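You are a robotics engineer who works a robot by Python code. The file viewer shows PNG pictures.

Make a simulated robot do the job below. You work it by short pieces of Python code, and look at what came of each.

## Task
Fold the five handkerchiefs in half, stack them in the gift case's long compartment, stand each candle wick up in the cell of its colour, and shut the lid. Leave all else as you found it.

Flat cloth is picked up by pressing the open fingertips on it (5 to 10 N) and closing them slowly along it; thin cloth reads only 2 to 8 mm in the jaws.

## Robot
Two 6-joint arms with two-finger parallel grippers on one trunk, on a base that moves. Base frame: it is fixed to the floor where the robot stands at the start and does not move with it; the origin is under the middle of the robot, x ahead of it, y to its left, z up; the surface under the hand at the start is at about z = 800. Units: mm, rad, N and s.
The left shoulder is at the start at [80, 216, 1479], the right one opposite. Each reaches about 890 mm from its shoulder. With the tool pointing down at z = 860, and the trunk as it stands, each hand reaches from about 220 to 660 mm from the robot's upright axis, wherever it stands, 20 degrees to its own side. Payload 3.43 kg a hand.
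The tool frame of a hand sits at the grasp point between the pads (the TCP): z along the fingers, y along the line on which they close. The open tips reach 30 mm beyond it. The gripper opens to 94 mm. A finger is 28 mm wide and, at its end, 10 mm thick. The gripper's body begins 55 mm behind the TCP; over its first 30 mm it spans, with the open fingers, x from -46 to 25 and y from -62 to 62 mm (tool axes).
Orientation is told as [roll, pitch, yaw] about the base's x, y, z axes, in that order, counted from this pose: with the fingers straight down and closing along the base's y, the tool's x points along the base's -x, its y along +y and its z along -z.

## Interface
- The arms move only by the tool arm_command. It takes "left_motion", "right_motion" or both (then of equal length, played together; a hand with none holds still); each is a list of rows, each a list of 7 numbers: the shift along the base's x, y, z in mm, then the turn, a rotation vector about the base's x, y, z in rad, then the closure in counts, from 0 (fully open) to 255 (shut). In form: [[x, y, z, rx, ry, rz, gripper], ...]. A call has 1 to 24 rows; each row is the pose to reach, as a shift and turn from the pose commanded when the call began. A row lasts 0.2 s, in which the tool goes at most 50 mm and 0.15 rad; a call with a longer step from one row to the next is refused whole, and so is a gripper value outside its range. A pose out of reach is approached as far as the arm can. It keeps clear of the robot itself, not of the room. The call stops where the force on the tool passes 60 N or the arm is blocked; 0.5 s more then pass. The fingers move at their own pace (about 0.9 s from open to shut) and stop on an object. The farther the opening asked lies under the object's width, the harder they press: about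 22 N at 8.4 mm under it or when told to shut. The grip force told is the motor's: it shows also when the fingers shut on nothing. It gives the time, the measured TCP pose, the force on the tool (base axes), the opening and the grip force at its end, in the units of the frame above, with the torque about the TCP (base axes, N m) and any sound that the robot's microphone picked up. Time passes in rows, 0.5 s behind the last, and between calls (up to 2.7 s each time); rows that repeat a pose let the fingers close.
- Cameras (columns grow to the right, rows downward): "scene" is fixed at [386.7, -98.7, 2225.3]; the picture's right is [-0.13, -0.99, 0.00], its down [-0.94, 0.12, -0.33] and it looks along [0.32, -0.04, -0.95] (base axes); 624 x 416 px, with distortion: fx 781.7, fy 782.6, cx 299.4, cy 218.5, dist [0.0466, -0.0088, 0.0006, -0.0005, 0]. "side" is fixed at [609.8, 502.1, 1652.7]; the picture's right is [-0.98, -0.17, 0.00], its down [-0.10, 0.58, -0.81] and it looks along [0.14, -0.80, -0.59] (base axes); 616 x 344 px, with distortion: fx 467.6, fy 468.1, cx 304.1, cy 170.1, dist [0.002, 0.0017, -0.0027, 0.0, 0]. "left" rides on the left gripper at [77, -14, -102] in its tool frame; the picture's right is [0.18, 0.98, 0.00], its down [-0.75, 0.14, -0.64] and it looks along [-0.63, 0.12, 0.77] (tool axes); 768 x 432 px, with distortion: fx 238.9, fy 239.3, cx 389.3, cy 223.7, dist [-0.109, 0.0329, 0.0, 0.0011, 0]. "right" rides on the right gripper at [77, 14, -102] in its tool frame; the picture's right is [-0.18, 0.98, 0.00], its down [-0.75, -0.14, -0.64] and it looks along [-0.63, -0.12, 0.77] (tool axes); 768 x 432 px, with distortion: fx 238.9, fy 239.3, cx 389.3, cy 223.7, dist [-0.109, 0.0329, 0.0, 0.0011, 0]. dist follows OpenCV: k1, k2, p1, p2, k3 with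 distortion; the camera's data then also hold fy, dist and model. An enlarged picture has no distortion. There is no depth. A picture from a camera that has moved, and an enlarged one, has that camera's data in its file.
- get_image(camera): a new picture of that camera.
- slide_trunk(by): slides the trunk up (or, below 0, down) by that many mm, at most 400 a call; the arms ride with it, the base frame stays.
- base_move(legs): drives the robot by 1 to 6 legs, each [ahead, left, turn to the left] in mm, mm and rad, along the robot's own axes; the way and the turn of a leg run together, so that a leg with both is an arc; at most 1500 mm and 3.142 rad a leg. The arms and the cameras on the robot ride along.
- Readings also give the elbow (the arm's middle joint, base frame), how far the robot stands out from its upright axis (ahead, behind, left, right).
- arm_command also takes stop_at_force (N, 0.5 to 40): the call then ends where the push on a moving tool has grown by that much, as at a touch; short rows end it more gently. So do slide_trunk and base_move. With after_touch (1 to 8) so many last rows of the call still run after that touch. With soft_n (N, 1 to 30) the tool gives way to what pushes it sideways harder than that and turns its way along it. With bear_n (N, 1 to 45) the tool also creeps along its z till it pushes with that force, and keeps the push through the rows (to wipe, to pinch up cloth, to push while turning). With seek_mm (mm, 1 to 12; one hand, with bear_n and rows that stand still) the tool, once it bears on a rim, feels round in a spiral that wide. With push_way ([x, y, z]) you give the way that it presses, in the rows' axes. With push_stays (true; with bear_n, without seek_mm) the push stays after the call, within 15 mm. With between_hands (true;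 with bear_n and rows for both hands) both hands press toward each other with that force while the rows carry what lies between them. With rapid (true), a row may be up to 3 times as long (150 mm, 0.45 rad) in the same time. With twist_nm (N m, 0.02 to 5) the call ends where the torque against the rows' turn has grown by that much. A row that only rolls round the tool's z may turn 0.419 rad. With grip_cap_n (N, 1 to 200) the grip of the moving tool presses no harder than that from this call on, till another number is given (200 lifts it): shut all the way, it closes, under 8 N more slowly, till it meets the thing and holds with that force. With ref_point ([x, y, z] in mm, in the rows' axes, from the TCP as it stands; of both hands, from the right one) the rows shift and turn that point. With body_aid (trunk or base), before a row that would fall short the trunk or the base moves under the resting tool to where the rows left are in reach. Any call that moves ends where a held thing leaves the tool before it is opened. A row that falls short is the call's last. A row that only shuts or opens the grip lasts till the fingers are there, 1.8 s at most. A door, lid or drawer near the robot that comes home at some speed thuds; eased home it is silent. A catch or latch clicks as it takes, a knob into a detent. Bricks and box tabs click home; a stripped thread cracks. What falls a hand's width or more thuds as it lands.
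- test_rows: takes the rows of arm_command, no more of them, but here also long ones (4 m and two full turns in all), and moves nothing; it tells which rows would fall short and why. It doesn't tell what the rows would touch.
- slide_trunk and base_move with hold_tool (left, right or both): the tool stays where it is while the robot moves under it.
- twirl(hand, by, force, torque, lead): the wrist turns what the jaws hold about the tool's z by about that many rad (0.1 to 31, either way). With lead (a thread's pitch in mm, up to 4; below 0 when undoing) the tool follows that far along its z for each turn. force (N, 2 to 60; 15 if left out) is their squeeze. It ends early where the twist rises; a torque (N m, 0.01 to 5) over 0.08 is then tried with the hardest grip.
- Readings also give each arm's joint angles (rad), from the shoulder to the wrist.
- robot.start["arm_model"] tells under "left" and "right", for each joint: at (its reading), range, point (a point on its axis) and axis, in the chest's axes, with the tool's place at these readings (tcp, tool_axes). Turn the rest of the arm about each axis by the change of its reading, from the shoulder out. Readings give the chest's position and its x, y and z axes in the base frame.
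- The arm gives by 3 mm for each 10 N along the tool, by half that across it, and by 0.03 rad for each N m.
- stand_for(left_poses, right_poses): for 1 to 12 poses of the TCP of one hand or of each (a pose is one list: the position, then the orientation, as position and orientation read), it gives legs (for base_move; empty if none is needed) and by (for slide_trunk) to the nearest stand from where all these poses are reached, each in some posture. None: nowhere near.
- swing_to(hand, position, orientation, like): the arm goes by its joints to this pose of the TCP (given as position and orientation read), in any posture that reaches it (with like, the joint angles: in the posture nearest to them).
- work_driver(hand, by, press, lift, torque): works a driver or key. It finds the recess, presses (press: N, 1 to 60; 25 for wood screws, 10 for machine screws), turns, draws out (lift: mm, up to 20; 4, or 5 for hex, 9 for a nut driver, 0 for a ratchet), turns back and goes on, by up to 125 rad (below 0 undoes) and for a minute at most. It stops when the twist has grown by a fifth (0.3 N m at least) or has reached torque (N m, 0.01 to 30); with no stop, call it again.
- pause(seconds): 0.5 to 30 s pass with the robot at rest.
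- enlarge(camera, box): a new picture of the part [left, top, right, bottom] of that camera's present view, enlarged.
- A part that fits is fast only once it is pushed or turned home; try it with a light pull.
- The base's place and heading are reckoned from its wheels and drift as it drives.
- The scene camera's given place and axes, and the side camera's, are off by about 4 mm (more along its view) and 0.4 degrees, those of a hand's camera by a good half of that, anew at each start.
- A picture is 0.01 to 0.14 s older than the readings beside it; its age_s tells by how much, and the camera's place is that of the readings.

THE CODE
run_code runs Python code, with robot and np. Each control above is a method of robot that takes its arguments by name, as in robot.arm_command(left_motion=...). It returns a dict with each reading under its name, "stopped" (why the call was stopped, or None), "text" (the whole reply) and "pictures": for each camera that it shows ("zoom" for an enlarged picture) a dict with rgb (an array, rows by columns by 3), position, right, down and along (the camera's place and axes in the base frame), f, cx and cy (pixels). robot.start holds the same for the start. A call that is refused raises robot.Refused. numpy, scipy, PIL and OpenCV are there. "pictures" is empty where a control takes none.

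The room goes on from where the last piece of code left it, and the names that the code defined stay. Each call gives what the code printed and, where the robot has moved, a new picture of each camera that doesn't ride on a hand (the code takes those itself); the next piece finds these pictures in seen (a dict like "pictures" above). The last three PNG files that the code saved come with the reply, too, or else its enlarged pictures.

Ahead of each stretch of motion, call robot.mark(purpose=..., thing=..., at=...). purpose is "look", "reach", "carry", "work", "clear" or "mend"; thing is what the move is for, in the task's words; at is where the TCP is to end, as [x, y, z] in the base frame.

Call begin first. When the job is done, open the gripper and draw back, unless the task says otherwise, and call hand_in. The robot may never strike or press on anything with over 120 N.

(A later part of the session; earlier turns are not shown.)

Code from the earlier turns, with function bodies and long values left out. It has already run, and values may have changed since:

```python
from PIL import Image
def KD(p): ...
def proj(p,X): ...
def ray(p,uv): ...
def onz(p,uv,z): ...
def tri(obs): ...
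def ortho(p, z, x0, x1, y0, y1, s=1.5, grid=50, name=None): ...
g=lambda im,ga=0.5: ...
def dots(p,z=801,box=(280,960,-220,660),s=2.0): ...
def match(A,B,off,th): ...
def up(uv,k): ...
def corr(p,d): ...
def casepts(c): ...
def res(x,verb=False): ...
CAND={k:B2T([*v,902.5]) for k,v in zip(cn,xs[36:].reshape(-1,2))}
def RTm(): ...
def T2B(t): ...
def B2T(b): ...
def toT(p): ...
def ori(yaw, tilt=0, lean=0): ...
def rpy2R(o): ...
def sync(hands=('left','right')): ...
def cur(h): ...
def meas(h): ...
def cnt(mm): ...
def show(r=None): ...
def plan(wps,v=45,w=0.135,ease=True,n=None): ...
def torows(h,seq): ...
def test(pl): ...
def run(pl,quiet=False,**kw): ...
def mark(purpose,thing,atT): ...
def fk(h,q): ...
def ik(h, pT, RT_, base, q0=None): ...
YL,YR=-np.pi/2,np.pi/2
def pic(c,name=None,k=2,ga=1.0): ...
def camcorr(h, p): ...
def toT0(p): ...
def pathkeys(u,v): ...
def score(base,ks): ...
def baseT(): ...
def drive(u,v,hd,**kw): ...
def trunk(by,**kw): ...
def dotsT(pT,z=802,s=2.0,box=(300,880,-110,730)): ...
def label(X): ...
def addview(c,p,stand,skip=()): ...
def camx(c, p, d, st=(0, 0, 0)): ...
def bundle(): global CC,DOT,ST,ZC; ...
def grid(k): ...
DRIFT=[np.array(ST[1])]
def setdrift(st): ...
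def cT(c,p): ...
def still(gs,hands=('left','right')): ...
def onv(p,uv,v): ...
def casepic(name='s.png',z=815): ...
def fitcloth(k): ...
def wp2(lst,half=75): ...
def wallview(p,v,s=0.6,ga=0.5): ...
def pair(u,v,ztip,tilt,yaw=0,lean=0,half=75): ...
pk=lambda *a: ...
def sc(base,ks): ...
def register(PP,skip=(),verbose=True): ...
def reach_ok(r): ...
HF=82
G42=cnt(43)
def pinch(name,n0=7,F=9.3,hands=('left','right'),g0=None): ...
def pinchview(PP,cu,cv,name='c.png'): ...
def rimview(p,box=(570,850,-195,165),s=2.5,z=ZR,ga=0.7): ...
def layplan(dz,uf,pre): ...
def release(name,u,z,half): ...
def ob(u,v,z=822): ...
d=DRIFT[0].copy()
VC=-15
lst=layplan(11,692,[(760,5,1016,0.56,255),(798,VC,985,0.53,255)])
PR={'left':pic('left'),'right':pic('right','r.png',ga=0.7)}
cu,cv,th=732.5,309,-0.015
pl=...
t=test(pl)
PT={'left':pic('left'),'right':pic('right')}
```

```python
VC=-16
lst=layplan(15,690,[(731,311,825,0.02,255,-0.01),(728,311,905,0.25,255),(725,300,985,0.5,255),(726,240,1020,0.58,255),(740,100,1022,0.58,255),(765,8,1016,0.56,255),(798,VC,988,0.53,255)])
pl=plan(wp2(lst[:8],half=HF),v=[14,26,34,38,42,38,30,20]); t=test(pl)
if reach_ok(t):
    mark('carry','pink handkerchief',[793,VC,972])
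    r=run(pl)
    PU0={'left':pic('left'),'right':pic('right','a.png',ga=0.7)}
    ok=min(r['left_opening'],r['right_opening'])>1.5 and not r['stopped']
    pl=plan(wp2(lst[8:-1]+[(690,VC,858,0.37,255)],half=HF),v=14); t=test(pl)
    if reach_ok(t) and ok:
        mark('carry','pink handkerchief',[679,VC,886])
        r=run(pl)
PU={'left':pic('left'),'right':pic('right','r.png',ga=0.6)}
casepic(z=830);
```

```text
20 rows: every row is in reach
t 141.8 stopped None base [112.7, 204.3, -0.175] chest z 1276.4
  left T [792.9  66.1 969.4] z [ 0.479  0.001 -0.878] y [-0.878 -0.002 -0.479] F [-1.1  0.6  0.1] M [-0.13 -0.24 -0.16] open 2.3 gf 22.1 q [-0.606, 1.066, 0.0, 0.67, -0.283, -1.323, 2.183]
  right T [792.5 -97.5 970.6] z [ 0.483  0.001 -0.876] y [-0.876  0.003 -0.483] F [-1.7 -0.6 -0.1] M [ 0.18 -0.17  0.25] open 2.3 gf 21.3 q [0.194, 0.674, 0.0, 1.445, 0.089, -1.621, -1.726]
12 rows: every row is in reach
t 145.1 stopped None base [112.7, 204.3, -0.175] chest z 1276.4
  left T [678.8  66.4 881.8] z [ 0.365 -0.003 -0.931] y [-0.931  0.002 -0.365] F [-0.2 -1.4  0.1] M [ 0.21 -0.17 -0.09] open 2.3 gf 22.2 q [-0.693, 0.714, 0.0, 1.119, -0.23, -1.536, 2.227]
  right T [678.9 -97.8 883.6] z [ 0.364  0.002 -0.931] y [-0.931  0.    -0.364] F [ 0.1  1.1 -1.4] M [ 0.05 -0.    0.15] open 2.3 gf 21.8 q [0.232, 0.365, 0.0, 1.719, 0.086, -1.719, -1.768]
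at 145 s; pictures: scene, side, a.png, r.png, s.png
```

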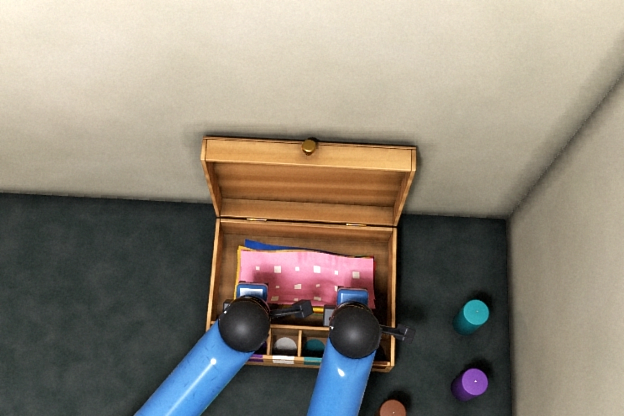

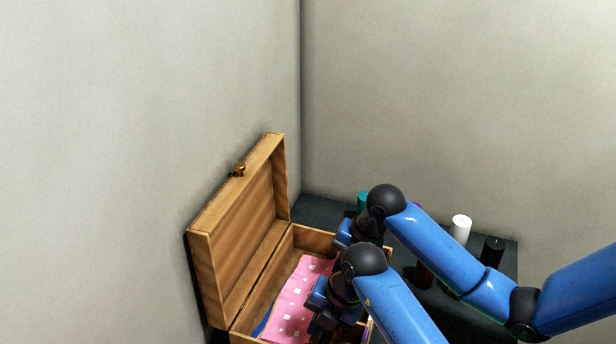

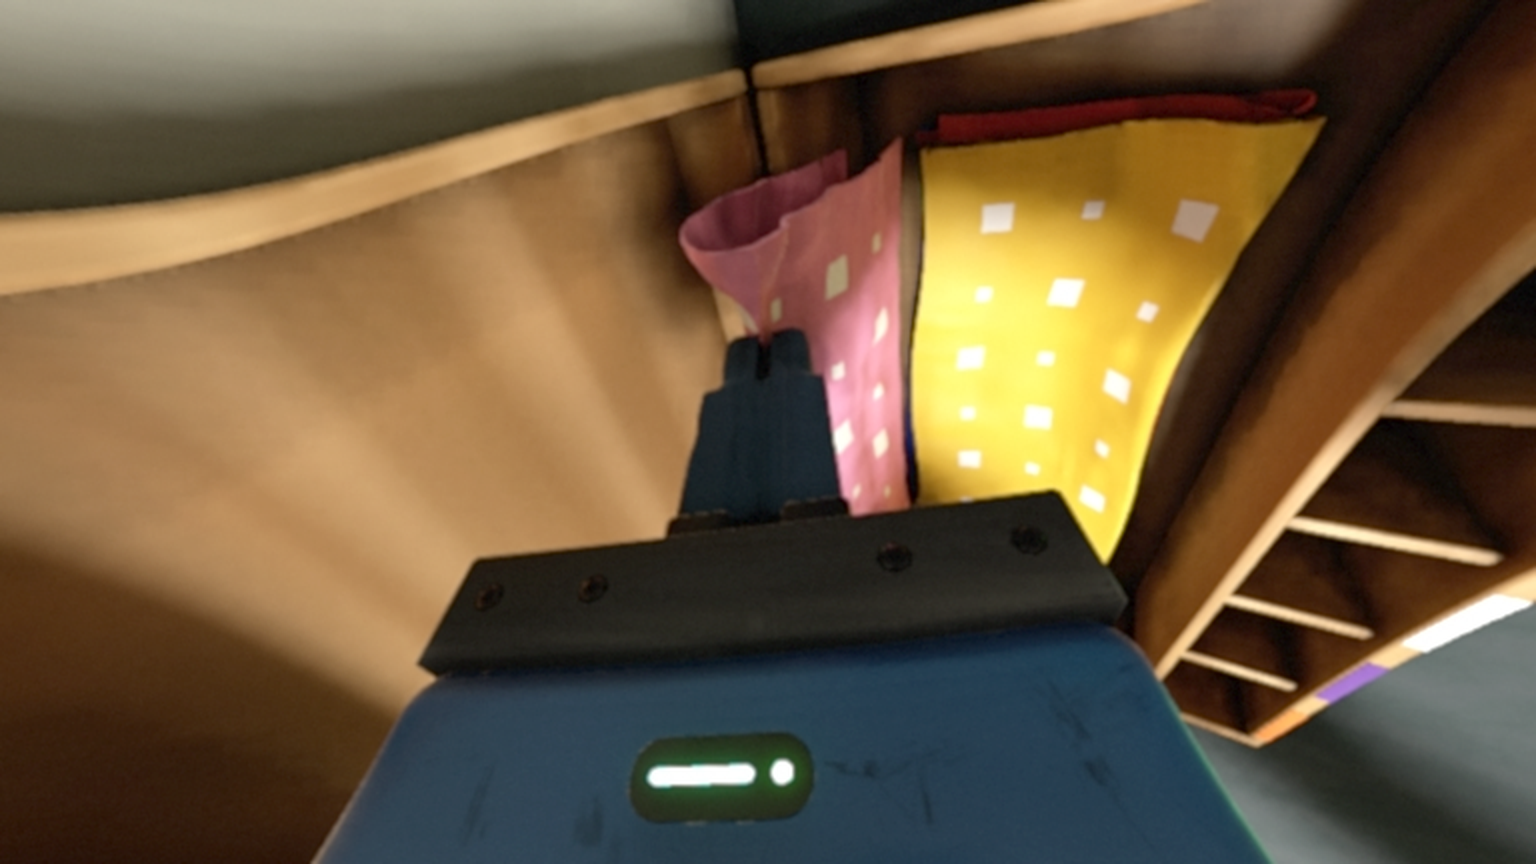

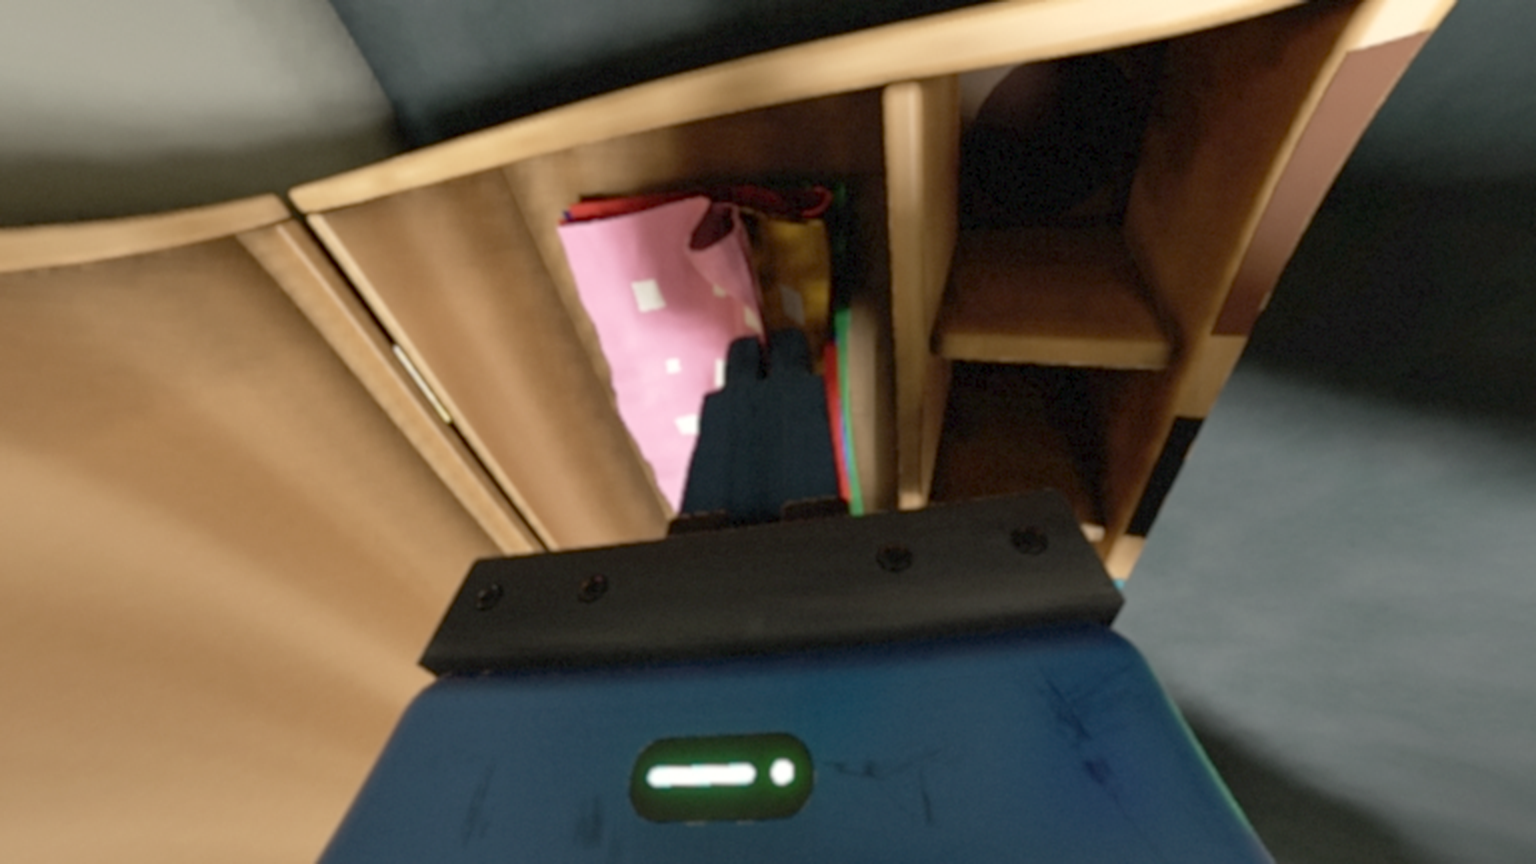

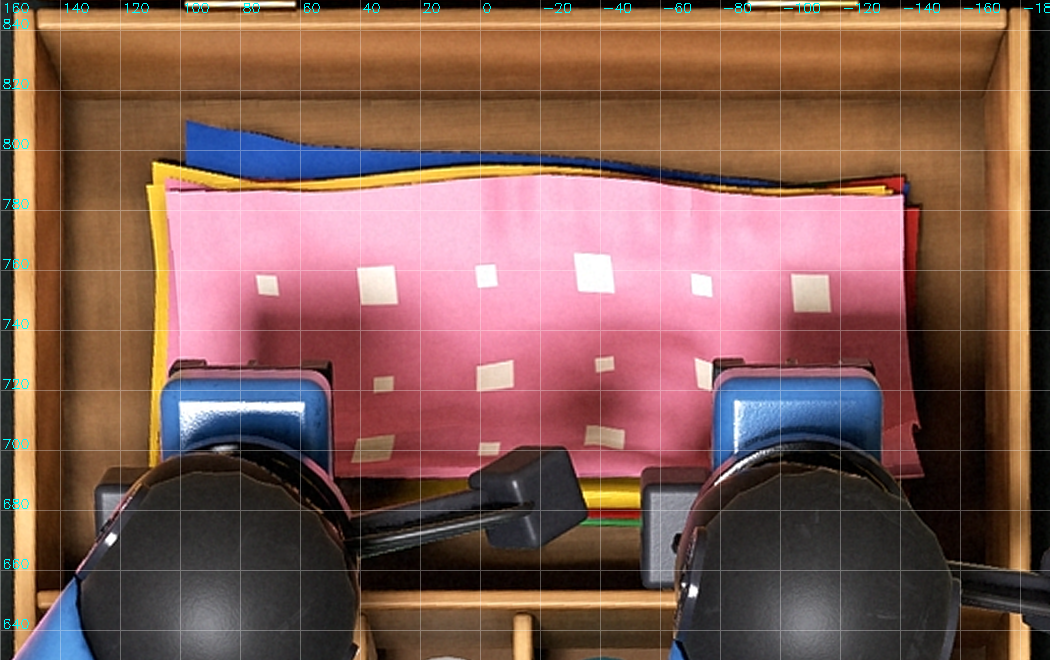

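```python
sync()
r=release('pink',689,856,HF)
PV={'left':pic('left'),'right':pic('right','r.png',ga=0.7)}
ZS=robot.enlarge(camera='side',box=[340,180,520,305])['pictures']['zoom']
Image.fromarray(g(ZS['rgb'],0.7)).resize((1848,1038),Image.LANCZOS).save('a.png')
ZC1=robot.enlarge(camera='scene',box=[365,290,520,416])['pictures']['zoom']
Image.fromarray(g(ZC1['rgb'],0.7)).resize((1872,1242),Image.LANCZOS).save('b.png')
print(ZS['rgb'].shape,ZC1['rgb'].shape)
```

```text
8 rows: every row is in reach
t 147.5 stopped None base [112.6, 204.3, -0.175] chest z 1276.4
  left T [651.5  66.3 958.8] z [ 0.339  0.003 -0.941] y [-0.941 -0.004 -0.339] F [-1.1 -0.6 -0.8] M [ 0.23 -0.29 -0.11] open 36.1 gf 0.1 q [-0.719, 0.731, 0.0, 1.344, -0.232, -1.803, 2.203]
  right T [651.3 -98.5 958.4] z [ 0.34  0.   -0.94] y [-0.94  -0.001 -0.34 ] F [-0.4  0.7  0.2] M [-0.14  0.15  0.04] open 36.4 gf 0.1 q [0.244, 0.417, 0.0, 1.913, 0.089, -1.99, -1.759]
(346, 616, 3) (414, 624, 3)
at 147 s; pictures: scene, side, r.png, a.png, b.png
```

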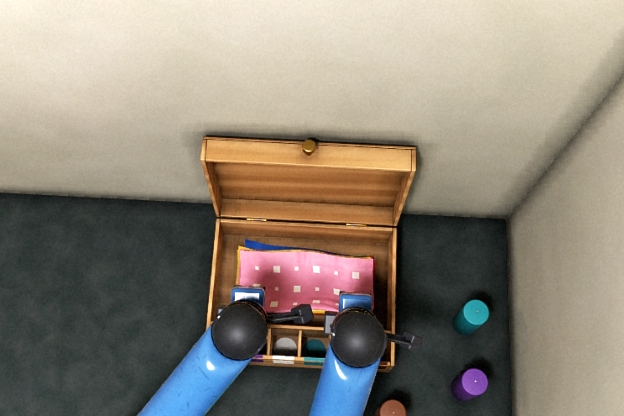

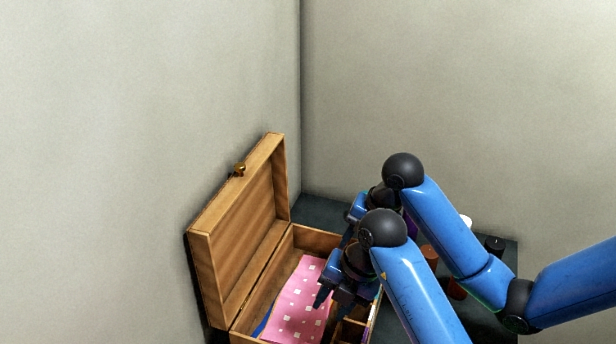

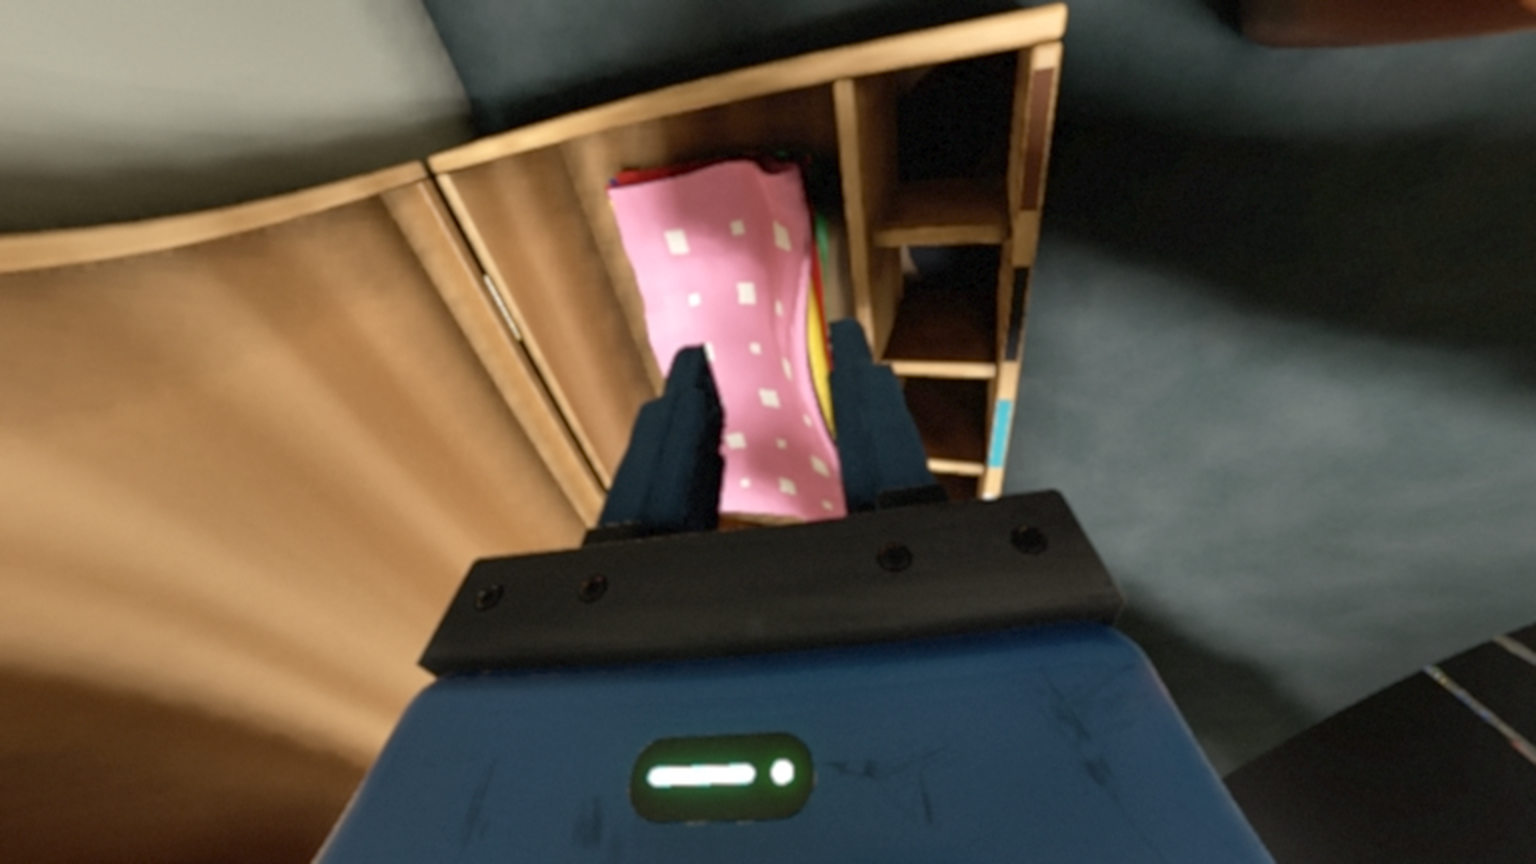

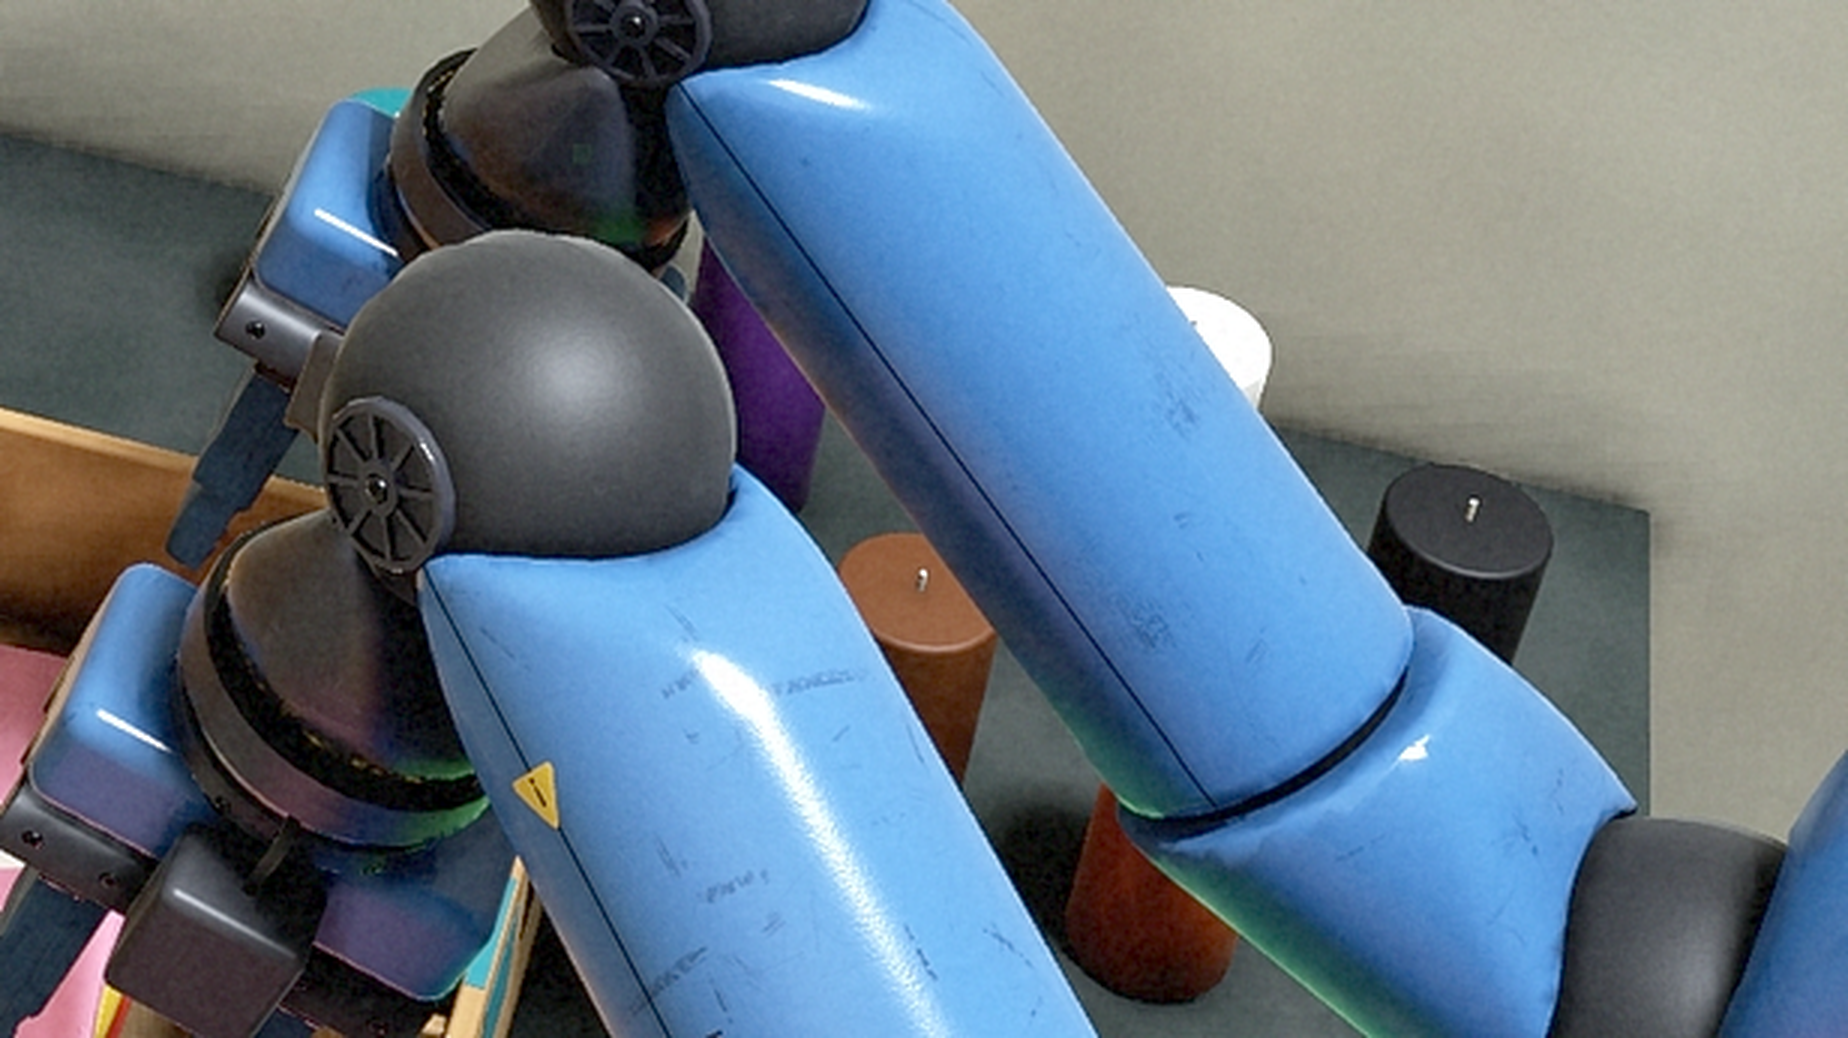

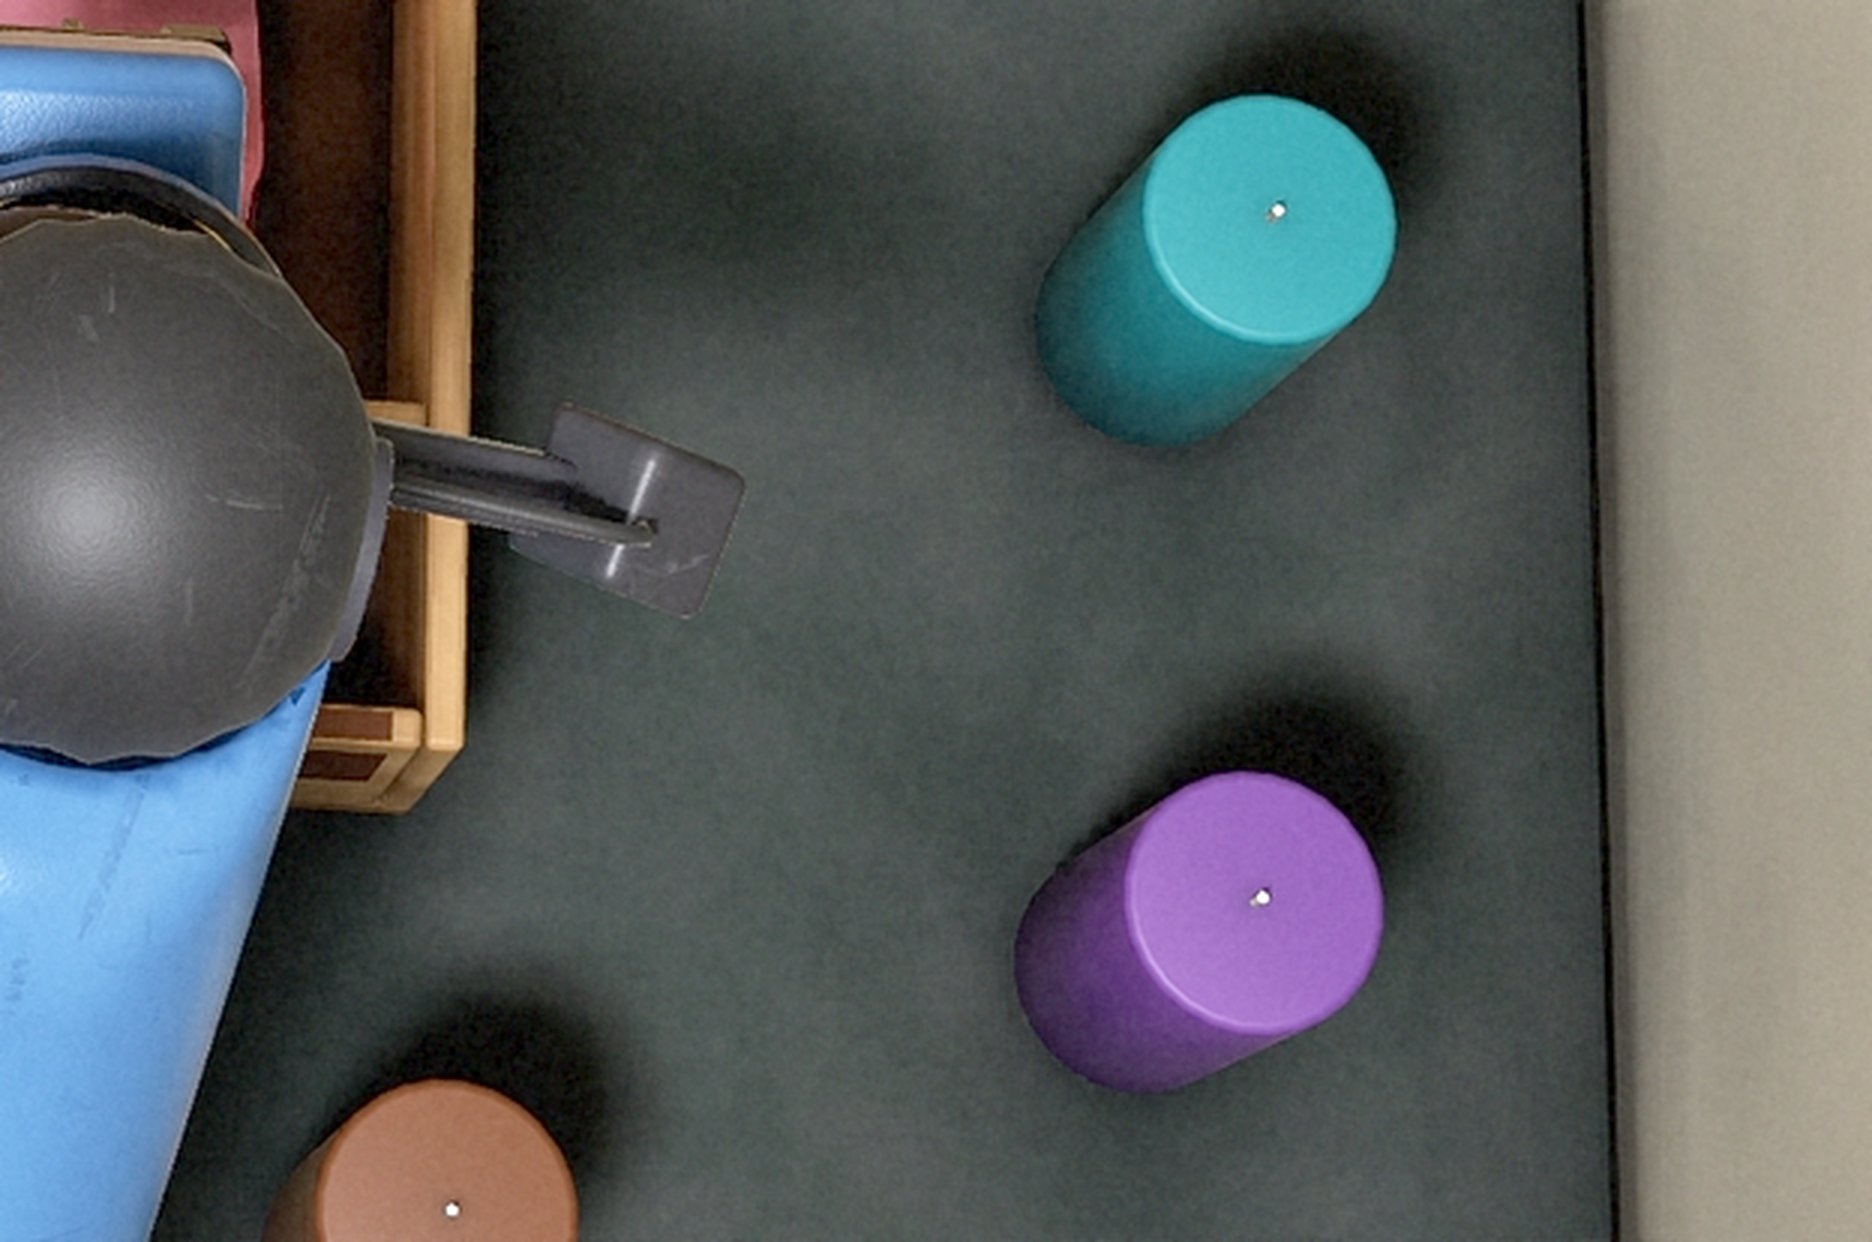

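```python
sT=cT('scene',ZC1)
for uv in [(1580,20),(1596,600),(1613,1220)]: print('wall',onz(sT,up(uv,3),801).round(1))
for nm,pts in (('teal',[(1144,220),(1397,220),(1270,94),(1272,345)]),('purple',[(1126,903),(1385,903),(1255,770),(1257,1036)])):
    X=np.array([onz(sT,up(uv,3),902.5) for uv in pts]); print(nm,X.mean(0).round(1),np.linalg.norm(X[0]-X[1]).round(1),np.linalg.norm(X[2]-X[3]).round(1))
print('brown wick',onz(sT,up((452,1210),3),910))
def sc1(base,poses):
    o=[]
    for p,R in poses:
        q,e,m_,el=ik('right',p,R,base); o.append((int(round(e)),round(min(m_,q[3]-0.22),2).item() if hasattr(round(min(m_,q[3]-0.22),2),'item') else round(min(m_,q[3]-0.22),2)))
    print(base,o)
for y in (YL,):
  for base in [(0,40,0,1500),(40,40,0,1500),(70,40,0,1500),(70,40,0,1450),(70,100,0,1500),(30,80,0,1480)]:
    sc1(base,[([*CAND[k][:2],z],ori(y)) for k in ('black','orange','teal') for z in (910,1030)]+[([615,v,z],ori(y)) for v in (-147,117) for z in (917,1035)])
    sc1(base,[([866-20*np.sin(t),-15,1145+20*np.cos(t)],ori(0,t)) for t in (0.9,1.1,1.3)]+[([568-20*np.sin(t),-15,905+20*np.cos(t)],ori(0,t)) for t in (0.4,0.7,1.0)])
```

```text
wall [ 743.6 -393.6  801. ]
wall [ 634.7 -393.7  801. ]
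wall [ 523.8 -393.8  801. ]
teal [ 680.6 -313.3  902.5] 43.8 44.1
purple [ 563.6 -309.2  902.5] 43.6 44.2
brown wick [ 504.875 -174.264  910.   ]
(0, 40, 0, 1500) [(0, 0.39), (0, 0.01), (0, 0.39), (0, 0.01), (34, -0.0), (0, 0.37), (0, 0.57), (0, 0.22), (26, -0.0), (0, 0.46)]
(0, 40, 0, 1500) [(0, 0.45), (0, 0.55), (0, 0.52), (0, 0.82), (0, 1.14), (0, 1.1)]
(40, 40, 0, 1500) [(0, 0.4), (0, 0.01), (0, 0.39), (0, 0.01), (8, -0.0), (0, 0.35), (0, 0.52), (0, 0.14), (3, -0.0), (0, 0.32)]
(40, 40, 0, 1500) [(0, 0.8), (0, 0.85), (0, 0.82), (0, 0.78), (0, 1.05), (0, 1.06)]
(70, 40, 0, 1500) [(0, 0.42), (0, 0.03), (0, 0.39), (0, 0.01), (0, 0.39), (0, 0.27), (0, 0.46), (0, 0.1), (0, 0.44), (0, 0.25)]
(70, 40, 0, 1500) [(0, 0.98), (0, 1.02), (0, 0.99), (0, 0.76), (0, 0.97), (0, 0.99)]
(70, 40, 0, 1450) [(0, 0.26), (21, 0.0), (0, 0.24), (25, 0.0), (0, 0.5), (0, 0.12), (0, 0.3), (9, 0.0), (0, 0.47), (0, 0.11)]
(70, 40, 0, 1450) [(0, 0.89), (0, 1.12), (0, 1.12), (0, 0.61), (0, 0.8), (0, 0.87)]
(70, 100, 0, 1500) [(0, 0.4), (0, 0.02), (0, 0.39), (0, 0.01), (1, -0.0), (0, 0.31), (0, 0.47), (0, 0.1), (0, 0.58), (0, 0.19)]
(70, 100, 0, 1500) [(0, 1.01), (0, 1.1), (0, 1.07), (0, 0.78), (0, 0.9), (0, 0.91)]
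(30, 80, 0, 1480) [(0, 0.33), (10, 0.0), (0, 0.32), (10, 0.0), (13, -0.0), (0, 0.36), (0, 0.47), (0, 0.1), (0, 0.42), (0, 0.23)]
(30, 80, 0, 1480) [(0, 0.85), (0, 0.91), (0, 0.89), (0, 0.73), (0, 0.95), (0, 1.02)]
at 147 s; pictures: none, as the robot has not moved
```

```python
mark('reach','brown candle',[505,-174,960])
r=trunk(215,hold_tool='both')
if not r['stopped']:
    r=drive(72,52,0,hold_tool='left')
PW={'left':pic('left','l.png',ga=0.7),'right':pic('right','r.png',ga=0.7)}
Image.fromarray(np.hstack([rimview(cT(c,PW[c])) for c in ('left','right')])).save('a.png')
```

```text
t 151.1 stopped None base [112.7, 204.3, -0.175] chest z 1491.3
  left T [652.3  66.6 958.3] z [ 0.339  0.005 -0.941] y [-0.941 -0.003 -0.339] F [-1.2 -0.4 -1. ] M [ 0.11 -0.29 -0.15] open 36.1 gf 0.0 q [-0.719, 0.681, 0.0, 0.747, -0.246, -1.176, 2.353]
  right T [652.1 -98.3 957.3] z [ 0.34  0.   -0.94] y [-0.94  -0.001 -0.34 ] F [-1.   0.3  0.3] M [-0.22 -0.06  0.22] open 36.4 gf 0.1 q [0.244, 0.227, 0.0, 1.471, 0.082, -1.361, -1.812]
t 155.2 stopped None base [77.3, 34.2, -0.178] chest z 1491.0
  left T [650.5  69.1 958.6] z [ 0.339  0.004 -0.941] y [-0.941 -0.006 -0.339] F [-0.6 -0.7  0. ] M [ 0.14 -0.34  0.04] open 36.1 gf 0.0 q [-0.44, 0.34, 0.0, 1.314, -0.152, -1.344, 2.026]
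  right T [ 645.5 -266.5  958.2] z [ 0.34  -0.002 -0.94 ] y [-0.94   0.004 -0.34 ] F [ 0.3  0.1 -0.2] M [-0.03  0.03  0.17] open 36.4 gf 0.1 q [0.244, 0.227, 0.0, 1.475, 0.082, -1.365, -1.812]
 baseT [  70.934   54.462    0.001 1491.   ]
at 155 s; pictures: scene, side, l.png, r.png, a.png
```

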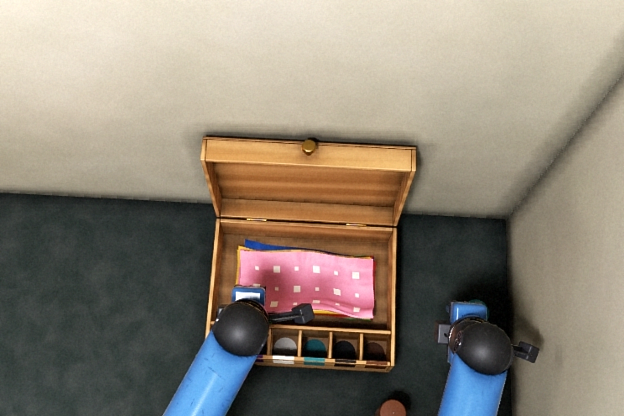

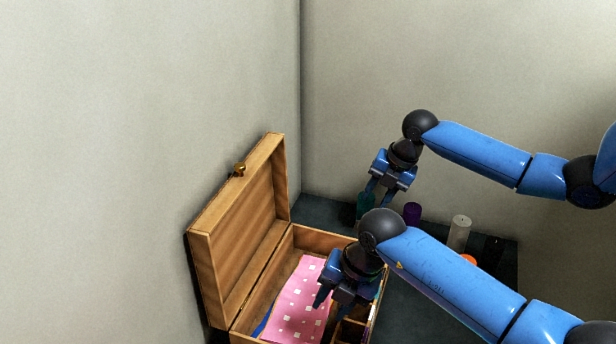

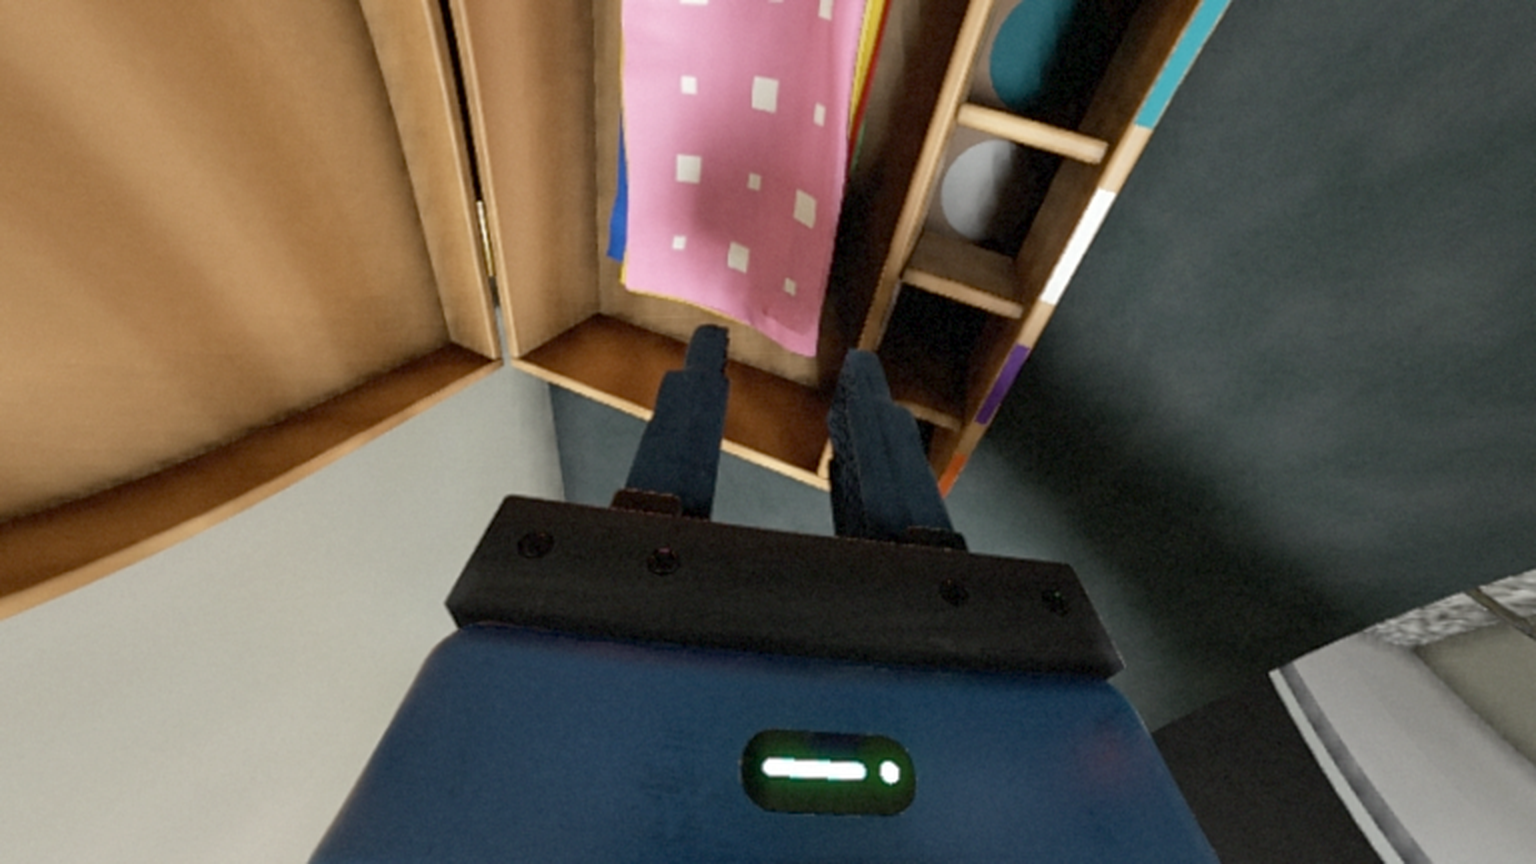

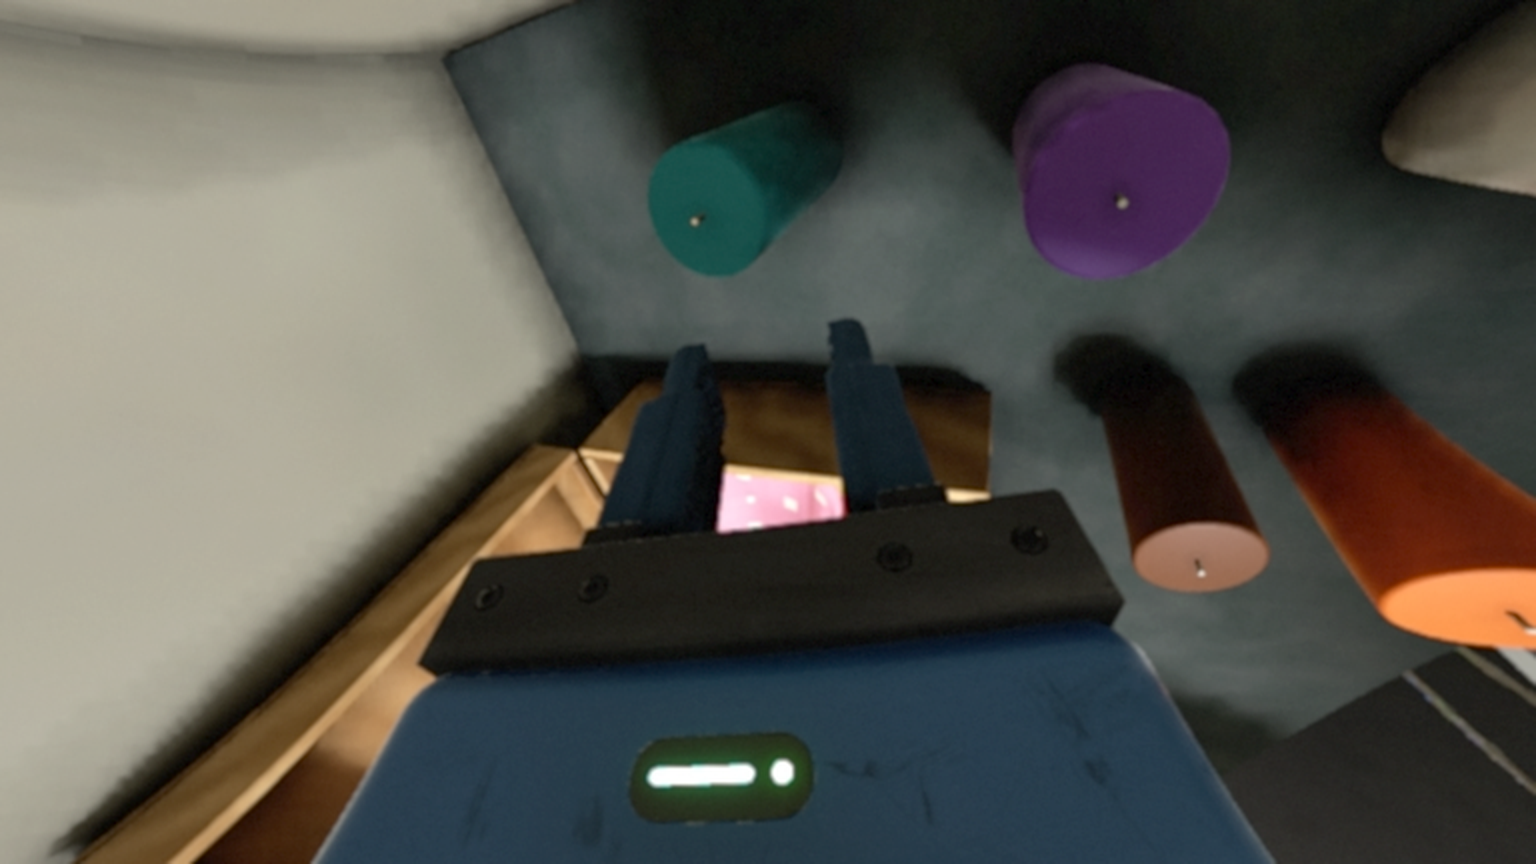

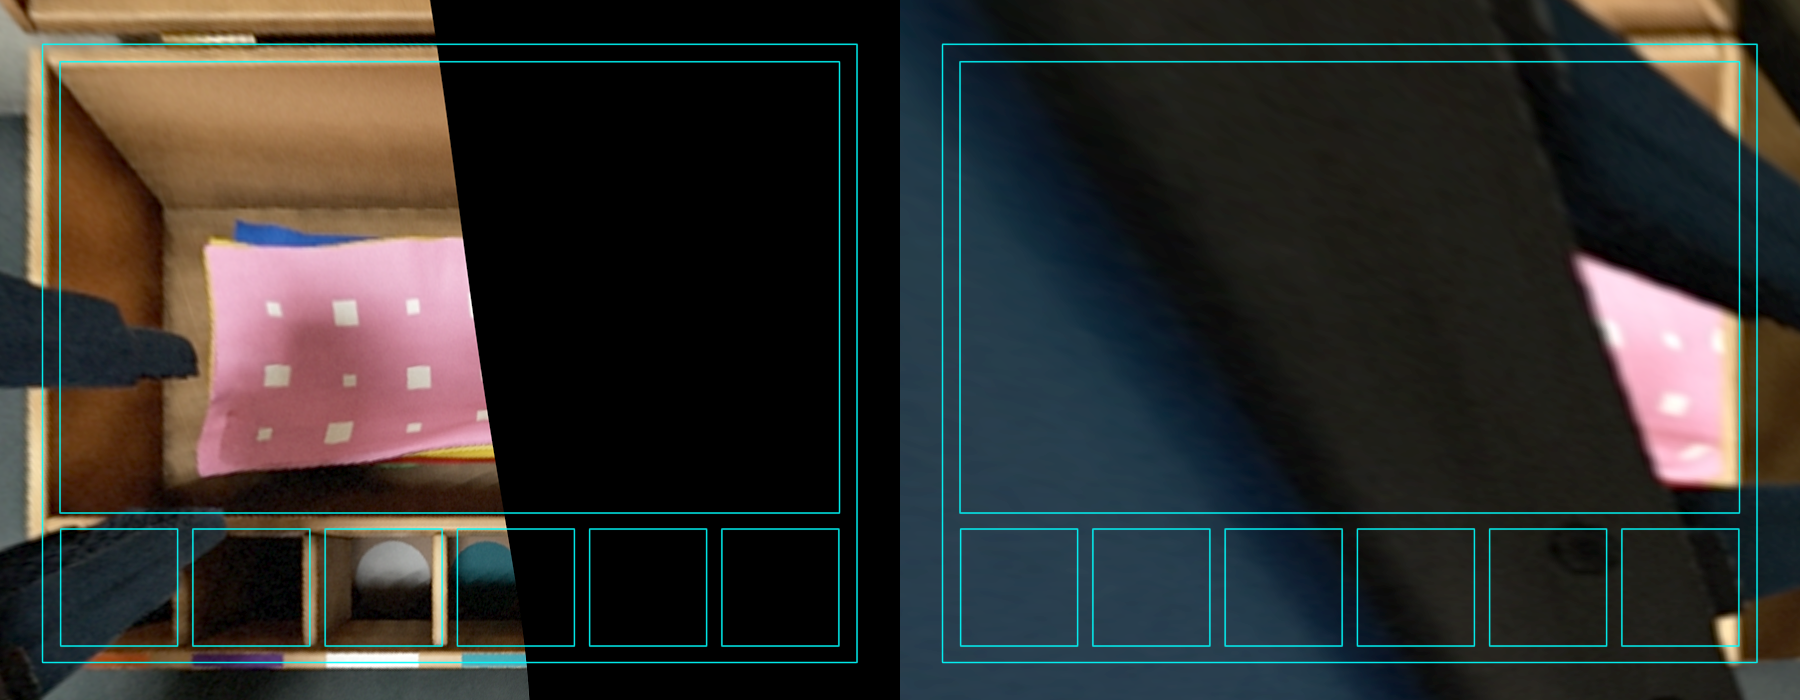

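```python
d=DRIFT[0].copy(); setdrift([d[0],d[1]+1.7,d[2]-4.6])
CAND['brown'][:2]=[504.5,-173.3]; CAND['teal'][:2]=[680.6,-313.3]; CAND['purple'][:2]=[563.6,-309.2]
G60=cnt(60); cb=CAND['brown']
pl=plan({'right':[([590,-215,972],ori(0.5,0.2),cnt(48)),([525,-180,968],ori(-0.7,0.06),G60),([cb[0],cb[1],945],ori(YL),G60)],
         'left':[([590,190,975],ori(YR,0.3),cnt(36)),([490,320,975],ori(YR,0.22),cnt(36)),([450,360,970],ori(YR,0.2),cnt(36))]},w=0.147)
t=test(pl)
if reach_ok(t):
    mark('reach','brown candle',[cb[0],cb[1],945])
    r=run(pl)
    PX={'right':pic('right','r.png',ga=0.7)}
casepic(z=830);
```

```text
23 rows: every row is in reach
t 160.4 stopped None base [77.3, 34.1, -0.178] chest z 1491.0
  left T [450.1 359.6 970.2] z [ 0.203 -0.    -0.979] y [-0.979  0.001 -0.203] F [-0.8 -0.1 -1.2] M [ 0.22 -0.13 -0.12] open 36.1 gf 0.0 q [0.353, -0.222, 0.0, 2.04, 0.072, -1.627, 1.225]
  right T [ 504.2 -174.   944.8] z [ 0.002 -0.003 -1.   ] y [ 1.    -0.001  0.002] F [-1.7  1.3 -0.5] M [-0.34 -0.2   0.21] open 58.5 gf 0.1 q [0.021, -0.014, 0.0, 1.768, -0.003, -1.754, 1.552]
at 160 s; pictures: scene, side, r.png, s.png
```

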